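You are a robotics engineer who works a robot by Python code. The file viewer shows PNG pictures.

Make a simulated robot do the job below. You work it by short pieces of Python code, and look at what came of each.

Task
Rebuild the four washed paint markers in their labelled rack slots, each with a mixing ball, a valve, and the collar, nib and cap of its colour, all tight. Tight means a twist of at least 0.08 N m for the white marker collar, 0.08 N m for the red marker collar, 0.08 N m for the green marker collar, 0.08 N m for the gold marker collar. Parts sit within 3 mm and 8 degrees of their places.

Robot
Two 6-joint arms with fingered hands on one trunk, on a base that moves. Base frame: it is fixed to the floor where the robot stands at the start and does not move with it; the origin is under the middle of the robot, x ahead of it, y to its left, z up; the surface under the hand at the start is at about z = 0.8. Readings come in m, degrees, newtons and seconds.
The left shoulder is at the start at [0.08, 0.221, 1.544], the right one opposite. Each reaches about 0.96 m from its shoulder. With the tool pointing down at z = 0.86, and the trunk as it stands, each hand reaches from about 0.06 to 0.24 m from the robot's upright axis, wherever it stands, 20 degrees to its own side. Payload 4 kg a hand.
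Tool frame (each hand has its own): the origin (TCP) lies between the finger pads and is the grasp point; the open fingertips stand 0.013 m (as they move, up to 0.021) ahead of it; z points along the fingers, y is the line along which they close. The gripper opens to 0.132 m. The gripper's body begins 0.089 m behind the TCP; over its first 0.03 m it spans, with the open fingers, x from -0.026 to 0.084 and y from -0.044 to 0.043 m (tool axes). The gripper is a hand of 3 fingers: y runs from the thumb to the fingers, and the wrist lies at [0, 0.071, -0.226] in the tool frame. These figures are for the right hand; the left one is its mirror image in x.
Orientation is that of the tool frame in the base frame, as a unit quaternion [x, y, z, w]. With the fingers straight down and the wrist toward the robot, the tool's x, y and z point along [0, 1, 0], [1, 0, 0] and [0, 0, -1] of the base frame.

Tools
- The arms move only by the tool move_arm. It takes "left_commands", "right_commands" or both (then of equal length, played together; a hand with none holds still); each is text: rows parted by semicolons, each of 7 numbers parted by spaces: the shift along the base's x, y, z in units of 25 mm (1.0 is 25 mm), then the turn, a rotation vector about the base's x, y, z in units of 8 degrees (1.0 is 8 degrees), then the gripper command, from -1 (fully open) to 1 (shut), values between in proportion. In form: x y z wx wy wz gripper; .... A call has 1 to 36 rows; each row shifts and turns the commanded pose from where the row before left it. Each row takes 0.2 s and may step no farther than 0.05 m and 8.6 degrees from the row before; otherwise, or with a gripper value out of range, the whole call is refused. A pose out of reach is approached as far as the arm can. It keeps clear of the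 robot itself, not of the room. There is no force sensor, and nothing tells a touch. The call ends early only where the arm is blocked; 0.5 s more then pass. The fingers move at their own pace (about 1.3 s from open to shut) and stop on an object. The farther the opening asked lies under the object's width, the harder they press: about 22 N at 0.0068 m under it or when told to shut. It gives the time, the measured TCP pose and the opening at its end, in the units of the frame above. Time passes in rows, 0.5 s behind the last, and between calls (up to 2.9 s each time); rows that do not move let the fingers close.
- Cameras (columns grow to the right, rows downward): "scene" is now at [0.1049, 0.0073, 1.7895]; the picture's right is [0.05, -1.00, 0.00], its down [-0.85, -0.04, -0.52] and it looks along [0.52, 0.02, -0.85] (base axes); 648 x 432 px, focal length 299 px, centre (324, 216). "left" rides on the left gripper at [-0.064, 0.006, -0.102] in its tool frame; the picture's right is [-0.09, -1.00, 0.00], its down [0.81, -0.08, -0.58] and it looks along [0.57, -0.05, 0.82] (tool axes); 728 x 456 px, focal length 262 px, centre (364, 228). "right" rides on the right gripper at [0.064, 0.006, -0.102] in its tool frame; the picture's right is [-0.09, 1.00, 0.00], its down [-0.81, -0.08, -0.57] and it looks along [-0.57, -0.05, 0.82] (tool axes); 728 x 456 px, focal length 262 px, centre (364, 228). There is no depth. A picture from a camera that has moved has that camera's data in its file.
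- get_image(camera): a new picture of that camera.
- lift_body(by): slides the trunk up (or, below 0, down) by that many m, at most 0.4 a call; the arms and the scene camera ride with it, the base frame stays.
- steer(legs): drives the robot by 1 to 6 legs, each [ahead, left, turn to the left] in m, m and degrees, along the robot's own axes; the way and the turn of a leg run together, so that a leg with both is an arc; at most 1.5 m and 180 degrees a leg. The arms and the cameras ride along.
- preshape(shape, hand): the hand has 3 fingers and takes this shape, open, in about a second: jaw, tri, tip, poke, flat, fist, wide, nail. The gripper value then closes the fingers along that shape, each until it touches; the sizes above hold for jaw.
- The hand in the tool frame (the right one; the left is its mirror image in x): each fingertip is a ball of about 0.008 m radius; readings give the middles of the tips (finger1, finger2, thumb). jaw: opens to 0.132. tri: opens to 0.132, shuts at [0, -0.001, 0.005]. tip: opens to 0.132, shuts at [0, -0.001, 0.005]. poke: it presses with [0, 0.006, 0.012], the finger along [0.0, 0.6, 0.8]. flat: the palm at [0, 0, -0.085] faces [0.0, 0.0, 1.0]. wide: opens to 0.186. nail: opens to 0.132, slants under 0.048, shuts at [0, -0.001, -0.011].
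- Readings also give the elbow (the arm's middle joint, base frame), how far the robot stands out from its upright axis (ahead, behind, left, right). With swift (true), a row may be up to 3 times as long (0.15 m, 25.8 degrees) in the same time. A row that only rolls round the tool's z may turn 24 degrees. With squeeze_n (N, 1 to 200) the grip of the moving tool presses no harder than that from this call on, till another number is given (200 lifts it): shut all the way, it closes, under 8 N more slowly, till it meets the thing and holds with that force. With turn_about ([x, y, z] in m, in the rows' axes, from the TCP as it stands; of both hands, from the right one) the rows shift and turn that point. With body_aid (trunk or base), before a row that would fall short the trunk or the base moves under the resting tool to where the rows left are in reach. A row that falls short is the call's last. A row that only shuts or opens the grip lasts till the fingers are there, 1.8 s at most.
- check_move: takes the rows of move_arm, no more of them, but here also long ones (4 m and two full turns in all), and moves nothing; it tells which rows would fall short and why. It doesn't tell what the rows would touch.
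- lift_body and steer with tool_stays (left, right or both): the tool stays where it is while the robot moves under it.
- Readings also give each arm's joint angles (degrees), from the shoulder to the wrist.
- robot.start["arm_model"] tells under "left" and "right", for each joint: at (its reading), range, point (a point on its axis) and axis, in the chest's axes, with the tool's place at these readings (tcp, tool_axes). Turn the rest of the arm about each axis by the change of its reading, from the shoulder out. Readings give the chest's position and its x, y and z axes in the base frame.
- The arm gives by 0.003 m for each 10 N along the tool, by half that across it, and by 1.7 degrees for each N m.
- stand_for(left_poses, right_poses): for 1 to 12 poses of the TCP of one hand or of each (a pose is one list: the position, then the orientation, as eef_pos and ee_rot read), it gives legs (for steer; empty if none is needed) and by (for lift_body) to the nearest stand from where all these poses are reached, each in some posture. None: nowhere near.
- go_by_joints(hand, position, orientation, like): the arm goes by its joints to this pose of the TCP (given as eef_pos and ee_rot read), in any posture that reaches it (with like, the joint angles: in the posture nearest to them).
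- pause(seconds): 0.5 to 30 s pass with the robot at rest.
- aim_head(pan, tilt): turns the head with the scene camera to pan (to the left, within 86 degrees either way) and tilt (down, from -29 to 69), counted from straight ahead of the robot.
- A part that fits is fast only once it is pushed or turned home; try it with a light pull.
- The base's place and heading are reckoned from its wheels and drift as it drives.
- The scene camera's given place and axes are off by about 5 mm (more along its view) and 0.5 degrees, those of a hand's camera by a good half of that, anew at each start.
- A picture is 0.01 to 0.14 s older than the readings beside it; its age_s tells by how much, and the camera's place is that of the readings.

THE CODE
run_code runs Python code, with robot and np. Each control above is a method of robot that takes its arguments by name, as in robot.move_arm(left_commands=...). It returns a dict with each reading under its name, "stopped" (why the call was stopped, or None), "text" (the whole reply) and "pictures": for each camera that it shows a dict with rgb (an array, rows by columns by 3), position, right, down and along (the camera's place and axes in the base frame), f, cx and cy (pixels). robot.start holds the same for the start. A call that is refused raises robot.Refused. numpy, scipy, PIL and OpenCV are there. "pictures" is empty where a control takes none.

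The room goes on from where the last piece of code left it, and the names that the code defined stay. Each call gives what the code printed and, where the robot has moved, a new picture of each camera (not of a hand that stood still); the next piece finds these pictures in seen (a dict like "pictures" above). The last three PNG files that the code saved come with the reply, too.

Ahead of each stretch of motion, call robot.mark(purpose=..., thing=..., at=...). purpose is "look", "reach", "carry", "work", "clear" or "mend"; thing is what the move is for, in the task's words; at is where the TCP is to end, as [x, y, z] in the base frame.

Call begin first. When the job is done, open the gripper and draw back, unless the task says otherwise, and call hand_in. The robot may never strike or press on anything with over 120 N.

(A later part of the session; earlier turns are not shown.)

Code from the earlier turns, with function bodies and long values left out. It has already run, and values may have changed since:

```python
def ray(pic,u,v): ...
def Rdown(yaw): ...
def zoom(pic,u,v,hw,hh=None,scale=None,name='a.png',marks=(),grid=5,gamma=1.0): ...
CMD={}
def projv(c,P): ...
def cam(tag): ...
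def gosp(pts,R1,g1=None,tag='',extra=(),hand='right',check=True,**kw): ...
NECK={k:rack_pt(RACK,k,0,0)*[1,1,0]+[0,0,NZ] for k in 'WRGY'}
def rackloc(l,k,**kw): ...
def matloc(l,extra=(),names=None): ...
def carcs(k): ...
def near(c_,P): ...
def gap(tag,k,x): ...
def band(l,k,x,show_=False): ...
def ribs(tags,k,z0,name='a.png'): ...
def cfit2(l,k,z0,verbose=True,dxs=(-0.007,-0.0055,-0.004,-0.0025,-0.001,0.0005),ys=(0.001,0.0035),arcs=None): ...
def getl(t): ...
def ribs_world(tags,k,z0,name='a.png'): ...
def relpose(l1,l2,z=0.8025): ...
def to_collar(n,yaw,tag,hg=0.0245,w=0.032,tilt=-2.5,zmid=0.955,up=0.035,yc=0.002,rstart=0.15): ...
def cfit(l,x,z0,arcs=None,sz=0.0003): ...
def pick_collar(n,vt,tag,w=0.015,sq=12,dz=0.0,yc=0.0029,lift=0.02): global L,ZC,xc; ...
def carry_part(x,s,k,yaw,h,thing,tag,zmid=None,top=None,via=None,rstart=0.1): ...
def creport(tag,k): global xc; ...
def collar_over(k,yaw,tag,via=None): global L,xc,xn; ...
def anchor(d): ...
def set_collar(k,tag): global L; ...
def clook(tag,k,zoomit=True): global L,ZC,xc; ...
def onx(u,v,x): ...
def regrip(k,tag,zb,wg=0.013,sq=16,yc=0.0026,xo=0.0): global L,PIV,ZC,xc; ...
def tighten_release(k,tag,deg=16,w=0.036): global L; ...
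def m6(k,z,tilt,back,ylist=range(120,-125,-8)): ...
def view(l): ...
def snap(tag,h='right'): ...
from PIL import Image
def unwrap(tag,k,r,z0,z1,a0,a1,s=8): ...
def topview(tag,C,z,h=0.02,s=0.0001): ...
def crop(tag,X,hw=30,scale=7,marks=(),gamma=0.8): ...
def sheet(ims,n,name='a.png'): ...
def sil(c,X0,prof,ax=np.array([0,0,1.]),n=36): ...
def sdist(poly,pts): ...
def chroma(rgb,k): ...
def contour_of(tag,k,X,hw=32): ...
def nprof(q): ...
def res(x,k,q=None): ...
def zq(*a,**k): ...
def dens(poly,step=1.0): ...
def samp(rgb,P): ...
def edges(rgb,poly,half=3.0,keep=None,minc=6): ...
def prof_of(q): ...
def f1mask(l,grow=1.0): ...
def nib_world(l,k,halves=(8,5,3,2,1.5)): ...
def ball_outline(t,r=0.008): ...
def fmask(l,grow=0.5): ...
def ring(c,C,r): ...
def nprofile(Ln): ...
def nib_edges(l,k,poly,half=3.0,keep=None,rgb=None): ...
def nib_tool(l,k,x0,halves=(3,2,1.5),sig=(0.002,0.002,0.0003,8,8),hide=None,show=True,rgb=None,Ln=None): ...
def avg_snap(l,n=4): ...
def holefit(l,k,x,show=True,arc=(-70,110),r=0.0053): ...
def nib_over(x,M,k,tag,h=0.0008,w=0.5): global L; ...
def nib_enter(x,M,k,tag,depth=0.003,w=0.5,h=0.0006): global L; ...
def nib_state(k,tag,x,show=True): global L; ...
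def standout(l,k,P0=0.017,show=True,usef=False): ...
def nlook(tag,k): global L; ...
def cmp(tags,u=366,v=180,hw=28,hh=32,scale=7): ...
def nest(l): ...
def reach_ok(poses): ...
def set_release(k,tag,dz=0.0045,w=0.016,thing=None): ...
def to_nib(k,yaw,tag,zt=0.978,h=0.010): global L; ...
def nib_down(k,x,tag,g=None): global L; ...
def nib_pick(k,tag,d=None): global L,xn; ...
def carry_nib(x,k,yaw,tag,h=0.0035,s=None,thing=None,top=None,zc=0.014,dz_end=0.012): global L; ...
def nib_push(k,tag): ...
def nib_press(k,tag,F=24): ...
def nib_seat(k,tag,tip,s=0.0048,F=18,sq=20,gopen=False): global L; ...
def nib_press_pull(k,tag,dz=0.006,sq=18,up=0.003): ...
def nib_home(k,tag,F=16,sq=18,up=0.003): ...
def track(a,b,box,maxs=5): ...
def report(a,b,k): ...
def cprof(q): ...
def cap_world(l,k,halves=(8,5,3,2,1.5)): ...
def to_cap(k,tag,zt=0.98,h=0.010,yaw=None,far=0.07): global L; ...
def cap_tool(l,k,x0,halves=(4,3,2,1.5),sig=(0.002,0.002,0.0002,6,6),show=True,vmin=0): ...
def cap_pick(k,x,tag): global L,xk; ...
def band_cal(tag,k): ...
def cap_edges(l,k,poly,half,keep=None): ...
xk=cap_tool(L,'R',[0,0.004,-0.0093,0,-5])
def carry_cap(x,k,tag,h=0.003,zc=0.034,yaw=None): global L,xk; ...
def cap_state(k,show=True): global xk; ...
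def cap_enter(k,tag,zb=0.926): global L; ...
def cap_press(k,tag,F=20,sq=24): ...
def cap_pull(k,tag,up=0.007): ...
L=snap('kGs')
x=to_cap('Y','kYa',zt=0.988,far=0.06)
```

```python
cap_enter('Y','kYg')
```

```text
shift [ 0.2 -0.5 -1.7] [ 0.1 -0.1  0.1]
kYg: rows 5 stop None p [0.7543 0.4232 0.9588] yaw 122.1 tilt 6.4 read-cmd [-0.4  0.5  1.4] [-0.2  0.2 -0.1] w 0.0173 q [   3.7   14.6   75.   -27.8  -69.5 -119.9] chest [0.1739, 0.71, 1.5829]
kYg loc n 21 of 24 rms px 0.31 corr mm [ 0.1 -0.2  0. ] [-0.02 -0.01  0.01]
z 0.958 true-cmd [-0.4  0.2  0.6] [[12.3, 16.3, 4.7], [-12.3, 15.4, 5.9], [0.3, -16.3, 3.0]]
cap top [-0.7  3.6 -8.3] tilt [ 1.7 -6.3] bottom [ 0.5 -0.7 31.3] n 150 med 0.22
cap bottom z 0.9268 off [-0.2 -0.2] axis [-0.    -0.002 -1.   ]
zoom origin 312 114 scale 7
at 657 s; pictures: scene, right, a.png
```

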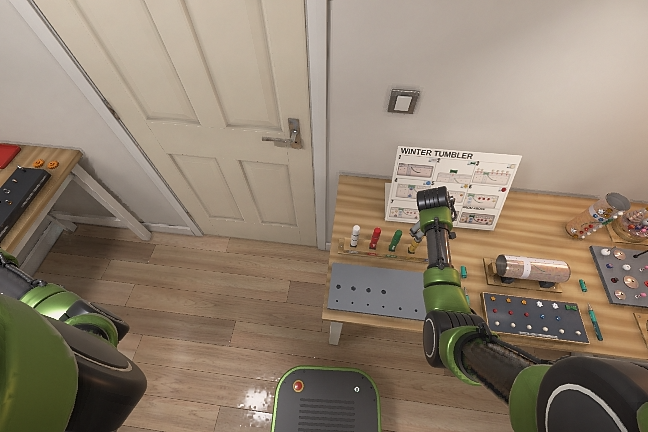

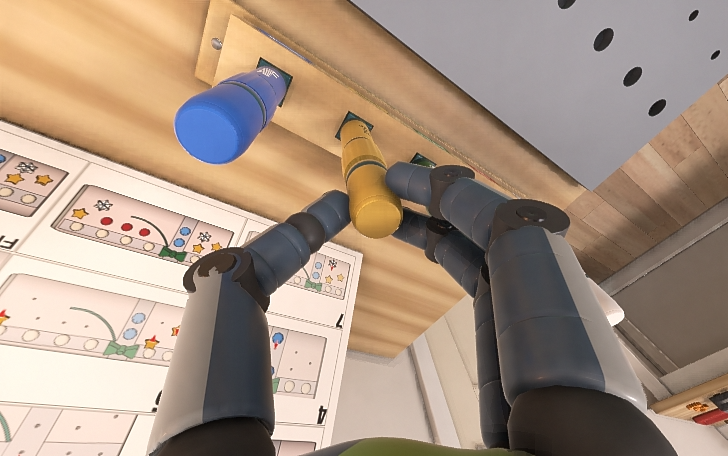

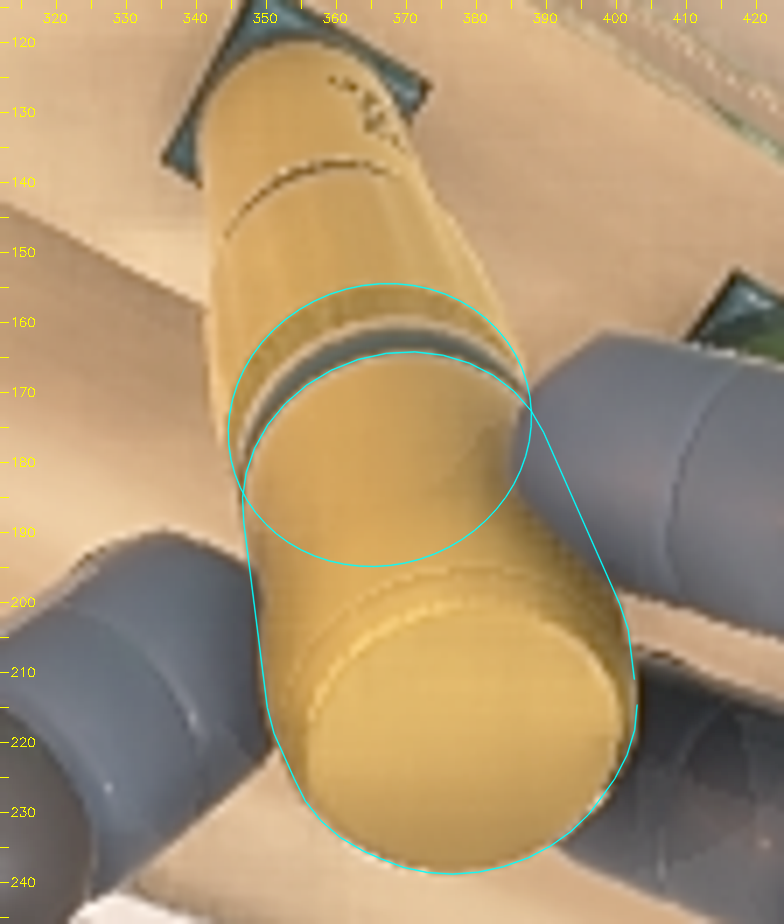

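```python
cap_press('Y','kYq',F=22);Image.open('a.png').save('b.png');cap_pull('Y','kYr')
```

```text
push [ 0.1  0.1 -6. ]
kYq: rows 5 stop None p [0.7563 0.4208 0.9492] yaw 122.2 tilt 6.5 read-cmd [ 1.6 -2.   5.2] [-0.  -0.2  0. ] w 0.0174 q [   4.    15.1   72.7  -27.7  -67.6 -119.2] chest [0.1731, 0.7101, 1.5845]
kYq loc n 21 of 24 rms px 0.29 corr mm [0.1 0.4 0.3] [ 0.02 -0.    0.  ]
z 0.9493 true-cmd [ 1.2 -0.6  5.2] [[11.6, 15.4, 4.0], [-12.0, 13.5, 4.0], [0.3, -16.3, 3.0]]
cap top [  0.    3.5 -10.8] tilt [ 1.9 -6. ] bottom [ 1.3 -0.6 28.8] n 149 med 0.13
cap bottom z 0.9206 off [ 1.  -1.3] axis [-0.     0.006 -1.   ]
zoom origin 312 114 scale 7
kYr: rows 3 stop None p [0.7555 0.4223 0.956 ] yaw 122.2 tilt 6.5 read-cmd [ 0.8 -0.5 -0.3] [-0.  -0.1 -0. ] w 0.0171 q [   3.8   14.5   74.9  -27.7  -69.1 -119.8] chest [0.1737, 0.7087, 1.5832]
kYr loc n 21 of 24 rms px 0.42 corr mm [0.4 0.3 0.1] [ 0.02 -0.03  0.  ]
z 0.9563 true-cmd [ 0.  -0.3  0. ] [[11.6, 15.4, 4.0], [-12.0, 13.5, 4.0], [0.3, -16.3, 3.0]]
cap top [ 0.   3.2 -9.4] tilt [ 1.7 -5.9] bottom [ 1.2 -0.9 30.1] n 148 med 0.14
cap bottom z 0.9262 off [-0.  -1.2] axis [ 0.001  0.008 -1.   ]
up 7.0
band (array([-0.5  ,  0.125]), 0.93) rim (array([-0.625 , -0.6875]), 0.98)
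at 660 s; pictures: scene, b.png, a.png
```

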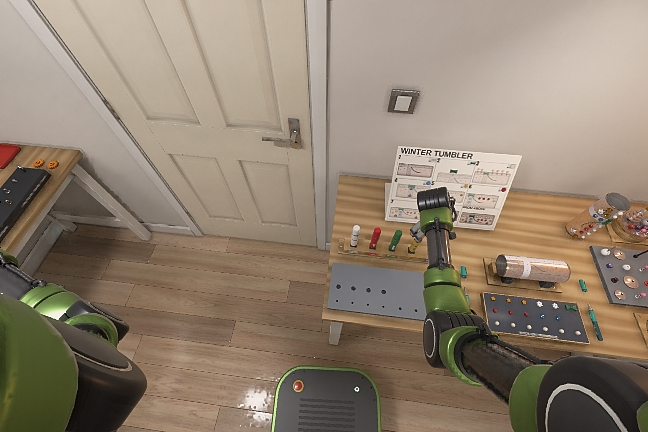

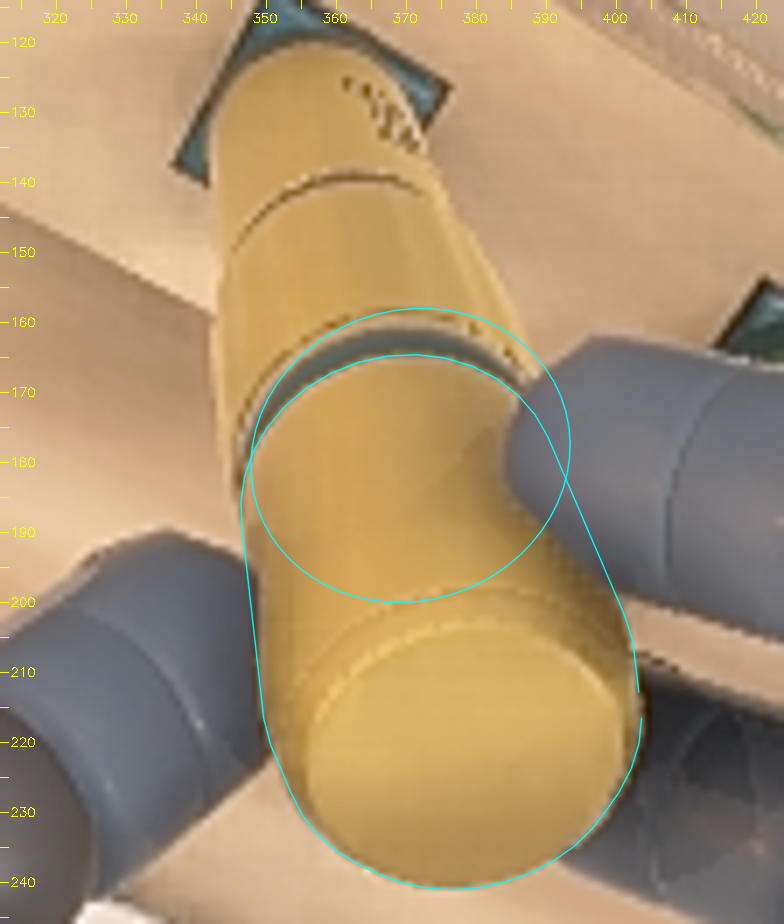

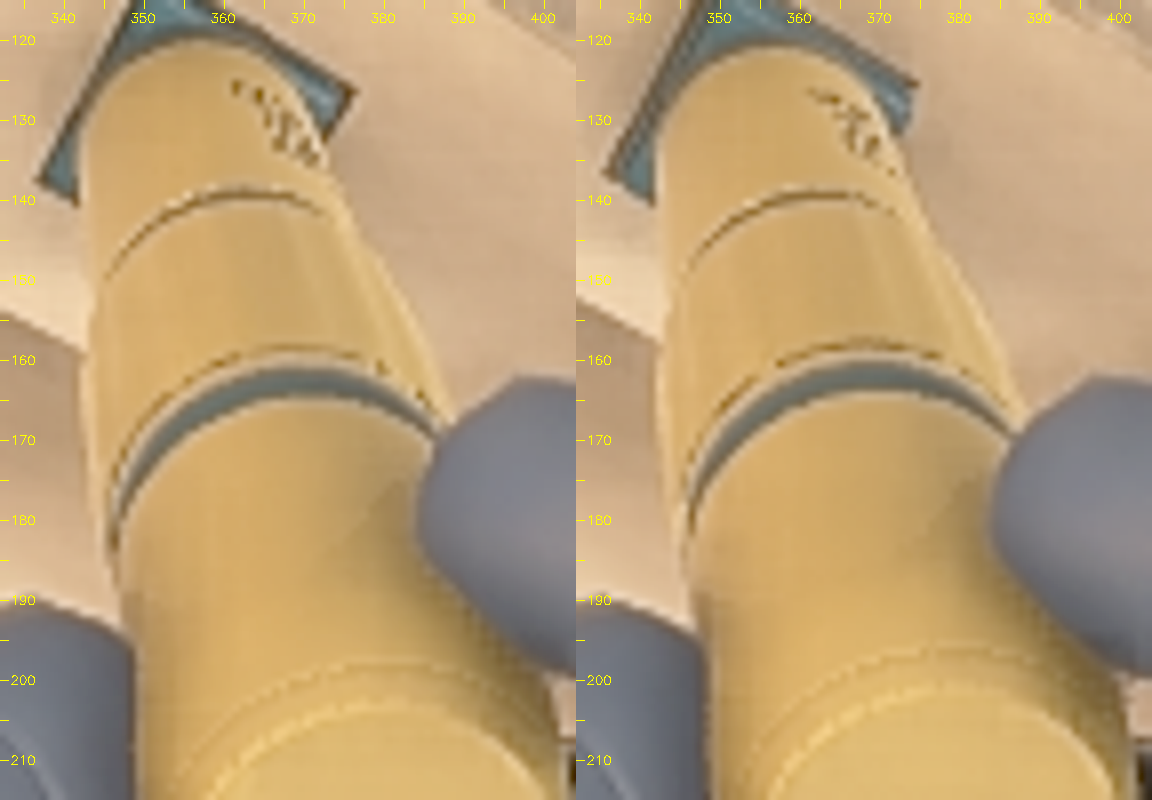

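```python
set_release('Y','kYs',dz=0.0066,w=0.032,thing='gold cap');L=snap('kYs');rackloc(L,'Y')
p,R=CMD['right'];E_=np.array([0.575,0.49,0.99]);robot.mark(purpose='clear',thing='paint markers',at=E_.tolist())
gosp([np.r_[p[:2],0.992],np.array([0.68,0.45,0.995]),E_],Rdown(92),-1.0,tag='end',step=0.022,rstart=0.25,rend=0.95,gstart=0.45,gend=0.95,rad=0.014,wv=5.0)
L=snap('end');avg_snap(L,4);Image.fromarray(L['pic']['rgb']).resize((1456,912),Image.BICUBIC).save('a.png')
```

```text
kYs: rows 3 stop None p [0.754  0.4223 0.9494] yaw 122.2 tilt 6.6 read-cmd [-0.7 -0.5 -0.3] [ 0.1 -0.1 -0. ] w 0.0337 q [   3.7   14.6   73.7  -27.9  -68.1 -119.2] chest [0.1738, 0.7087, 1.5833]
kYs loc n 21 of 24 rms px 0.42 corr mm [0.6 0.1 0.3] [-0.   -0.03  0.02]
end: rows 11 stop None p [0.5731 0.4905 0.992 ] yaw 92.3 tilt 0.3 read-cmd [-1.9  0.5  2. ] [-0.2 -0.2  0.3] w 0.1318 q [ -12.9   -8.6  106.4  -40.5 -102.6  -86.8] chest [0.1736, 0.7083, 1.5844]
at 664 s; pictures: scene, right, a.png
```

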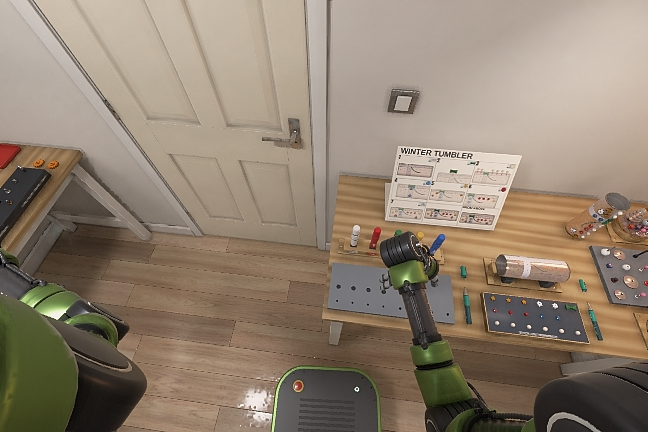

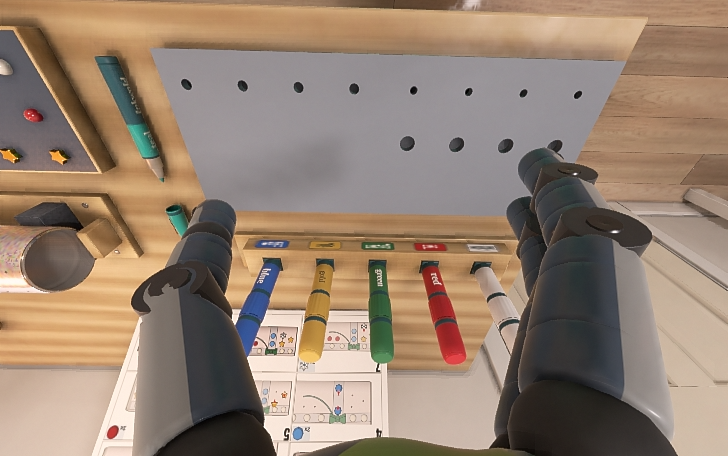

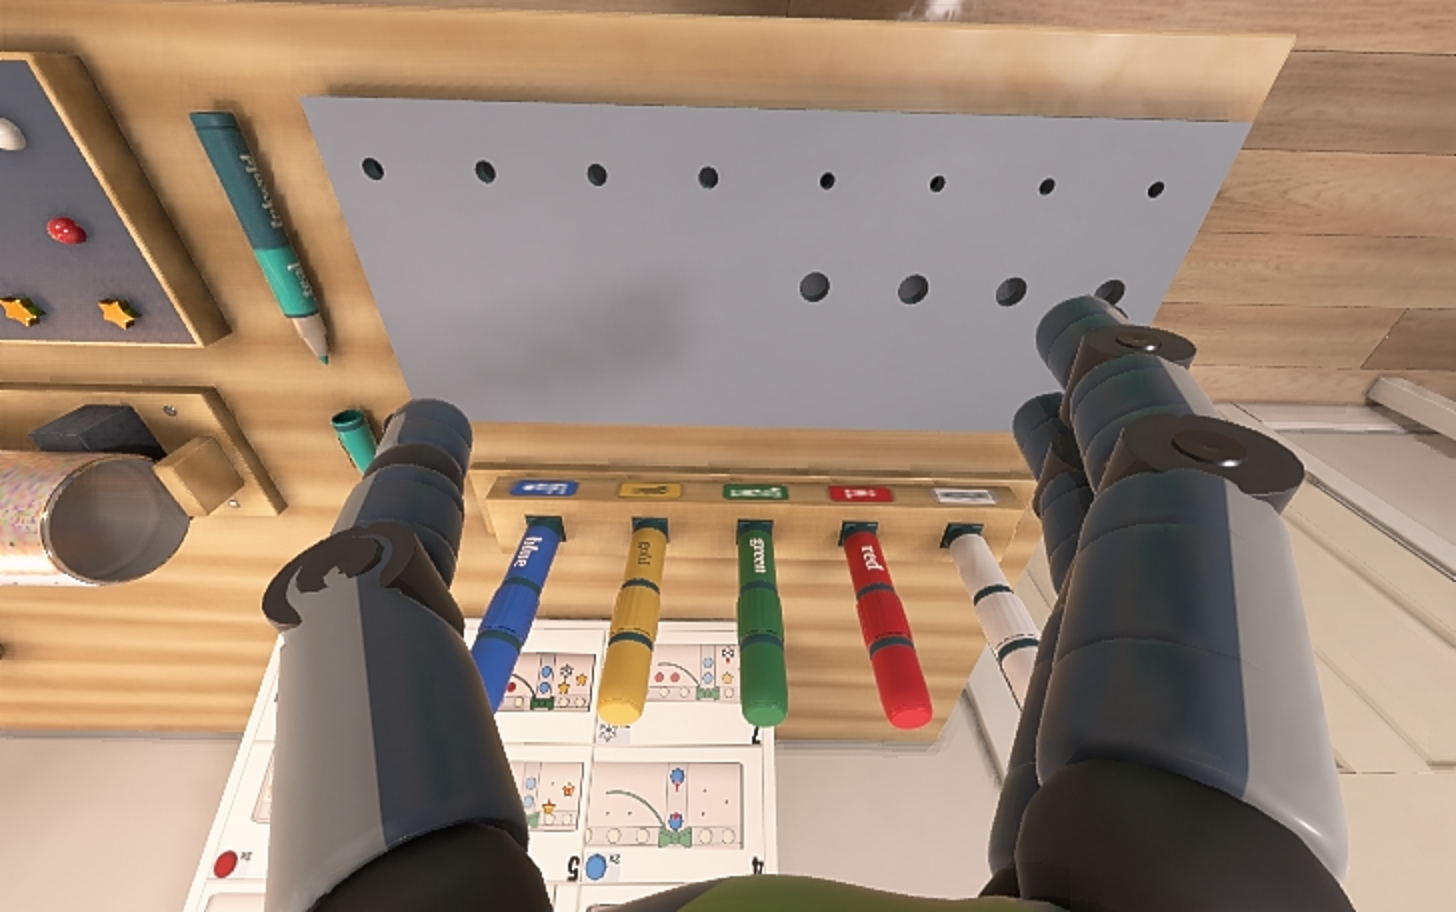

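```python
matloc(L);c=cam('end');o=ray(c,364,228)[0];AX=dict(B=np.array([0.7481,0.3558]),**{k:NECK[k][:2] for k in 'YGRW'});ims=[]
zs=np.arange(0.968,0.826,-0.0002);ys=np.arange(-0.0118,0.0118,0.0002)
for k,a in AX.items():
    e=o[:2]-a;e/=np.linalg.norm(e);t=np.array([e[1],-e[0]]);YY,ZZ=np.meshgrid(np.arange(-0.02,0.02,0.0002),zs);D=np.sqrt(np.clip(0.012**2-YY**2,0,None))
    X=np.stack([a[0]+e[0]*D+t[0]*YY,a[1]+e[1]*D+t[1]*YY,ZZ],-1).reshape(-1,3);U=projv(c,X).reshape(*YY.shape,2)
    im=samp(L['pic']['rgb'],U).clip(0,255).astype(np.uint8);ims.append(im)
    col=im[:,85:115].astype(float).mean(1);dist=np.linalg.norm(col-np.array([35,62,72]),axis=1);out=[]
    for z0,z1 in ((0.878,0.897),(0.916,0.933)):
        m=(zs>z0)&(zs<z1);w=np.clip(np.percentile(dist[m],80)-dist[m],0,None)**2;out.append(round(float((w*zs[m]).sum()/w.sum()),4))
    print(k,'band heights',out)
Image.fromarray(np.concatenate(ims,1)).save('a.png')
zoom(robot.get_image(camera='scene')['pictures']['scene'],470,250,150,110,scale=4,name='b.png');
```

```text
['h1', 'h2', 'h3', 'h4', 'w1', 'w2', 'w3', 'w4', 'nG']
end loc 9 rms px 0.13 corr [ 0.3 -0.4 -0.7] [-0.05 -0.04  0.03] true-cmd [-2.   0.   0.4]
B band heights [0.8893, 0.9246]
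Y band heights [0.8888, 0.9247]
G band heights [0.8889, 0.9248]
R band heights [0.8892, 0.925]
W band heights [0.8893, 0.9252]
zoom origin 320 140 scale 4
at 664 s; pictures: a.png, b.png
```

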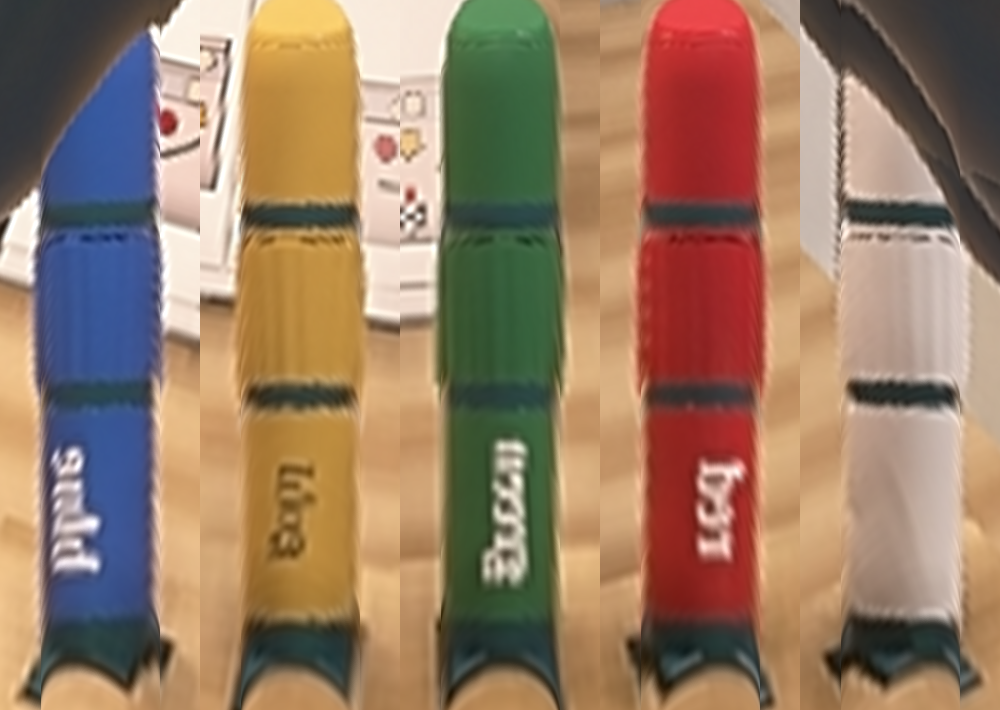

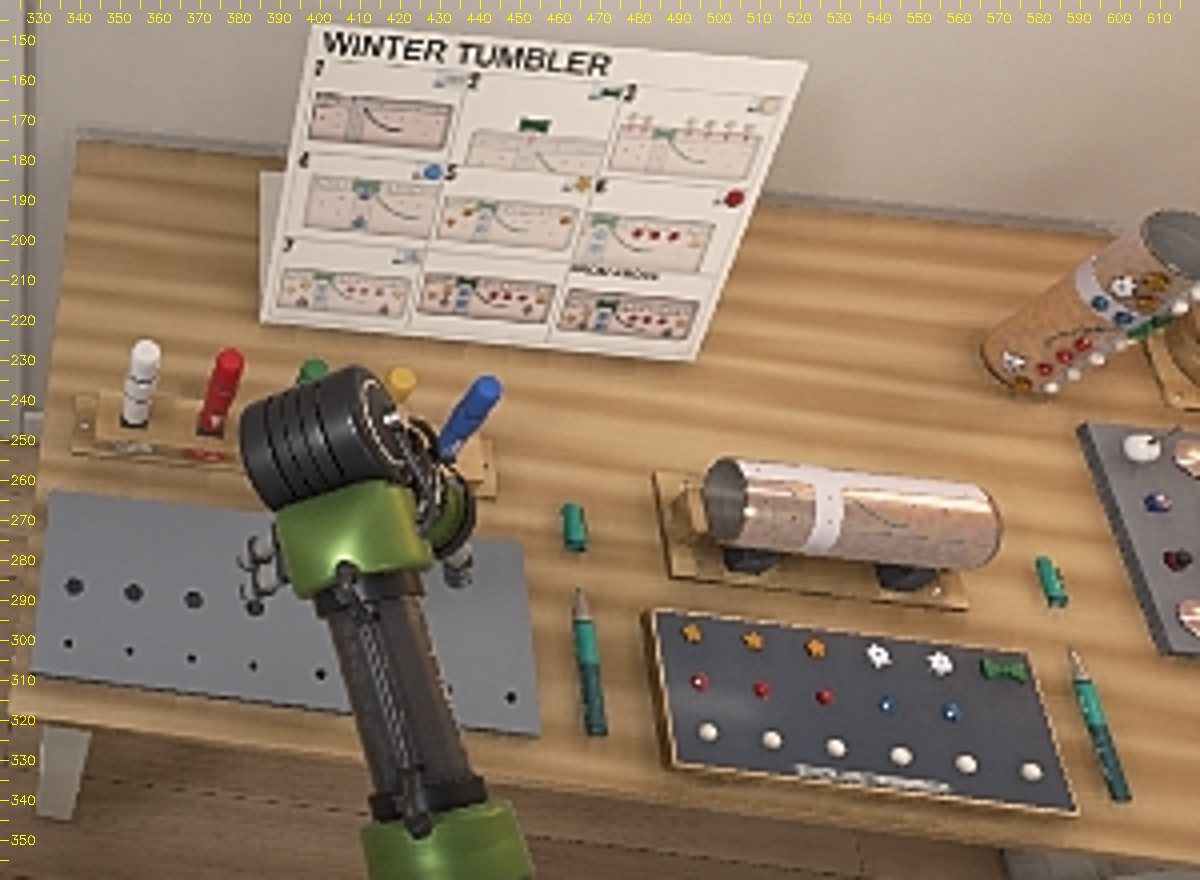

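Request:
hand_in()

```text
Handed in.
```

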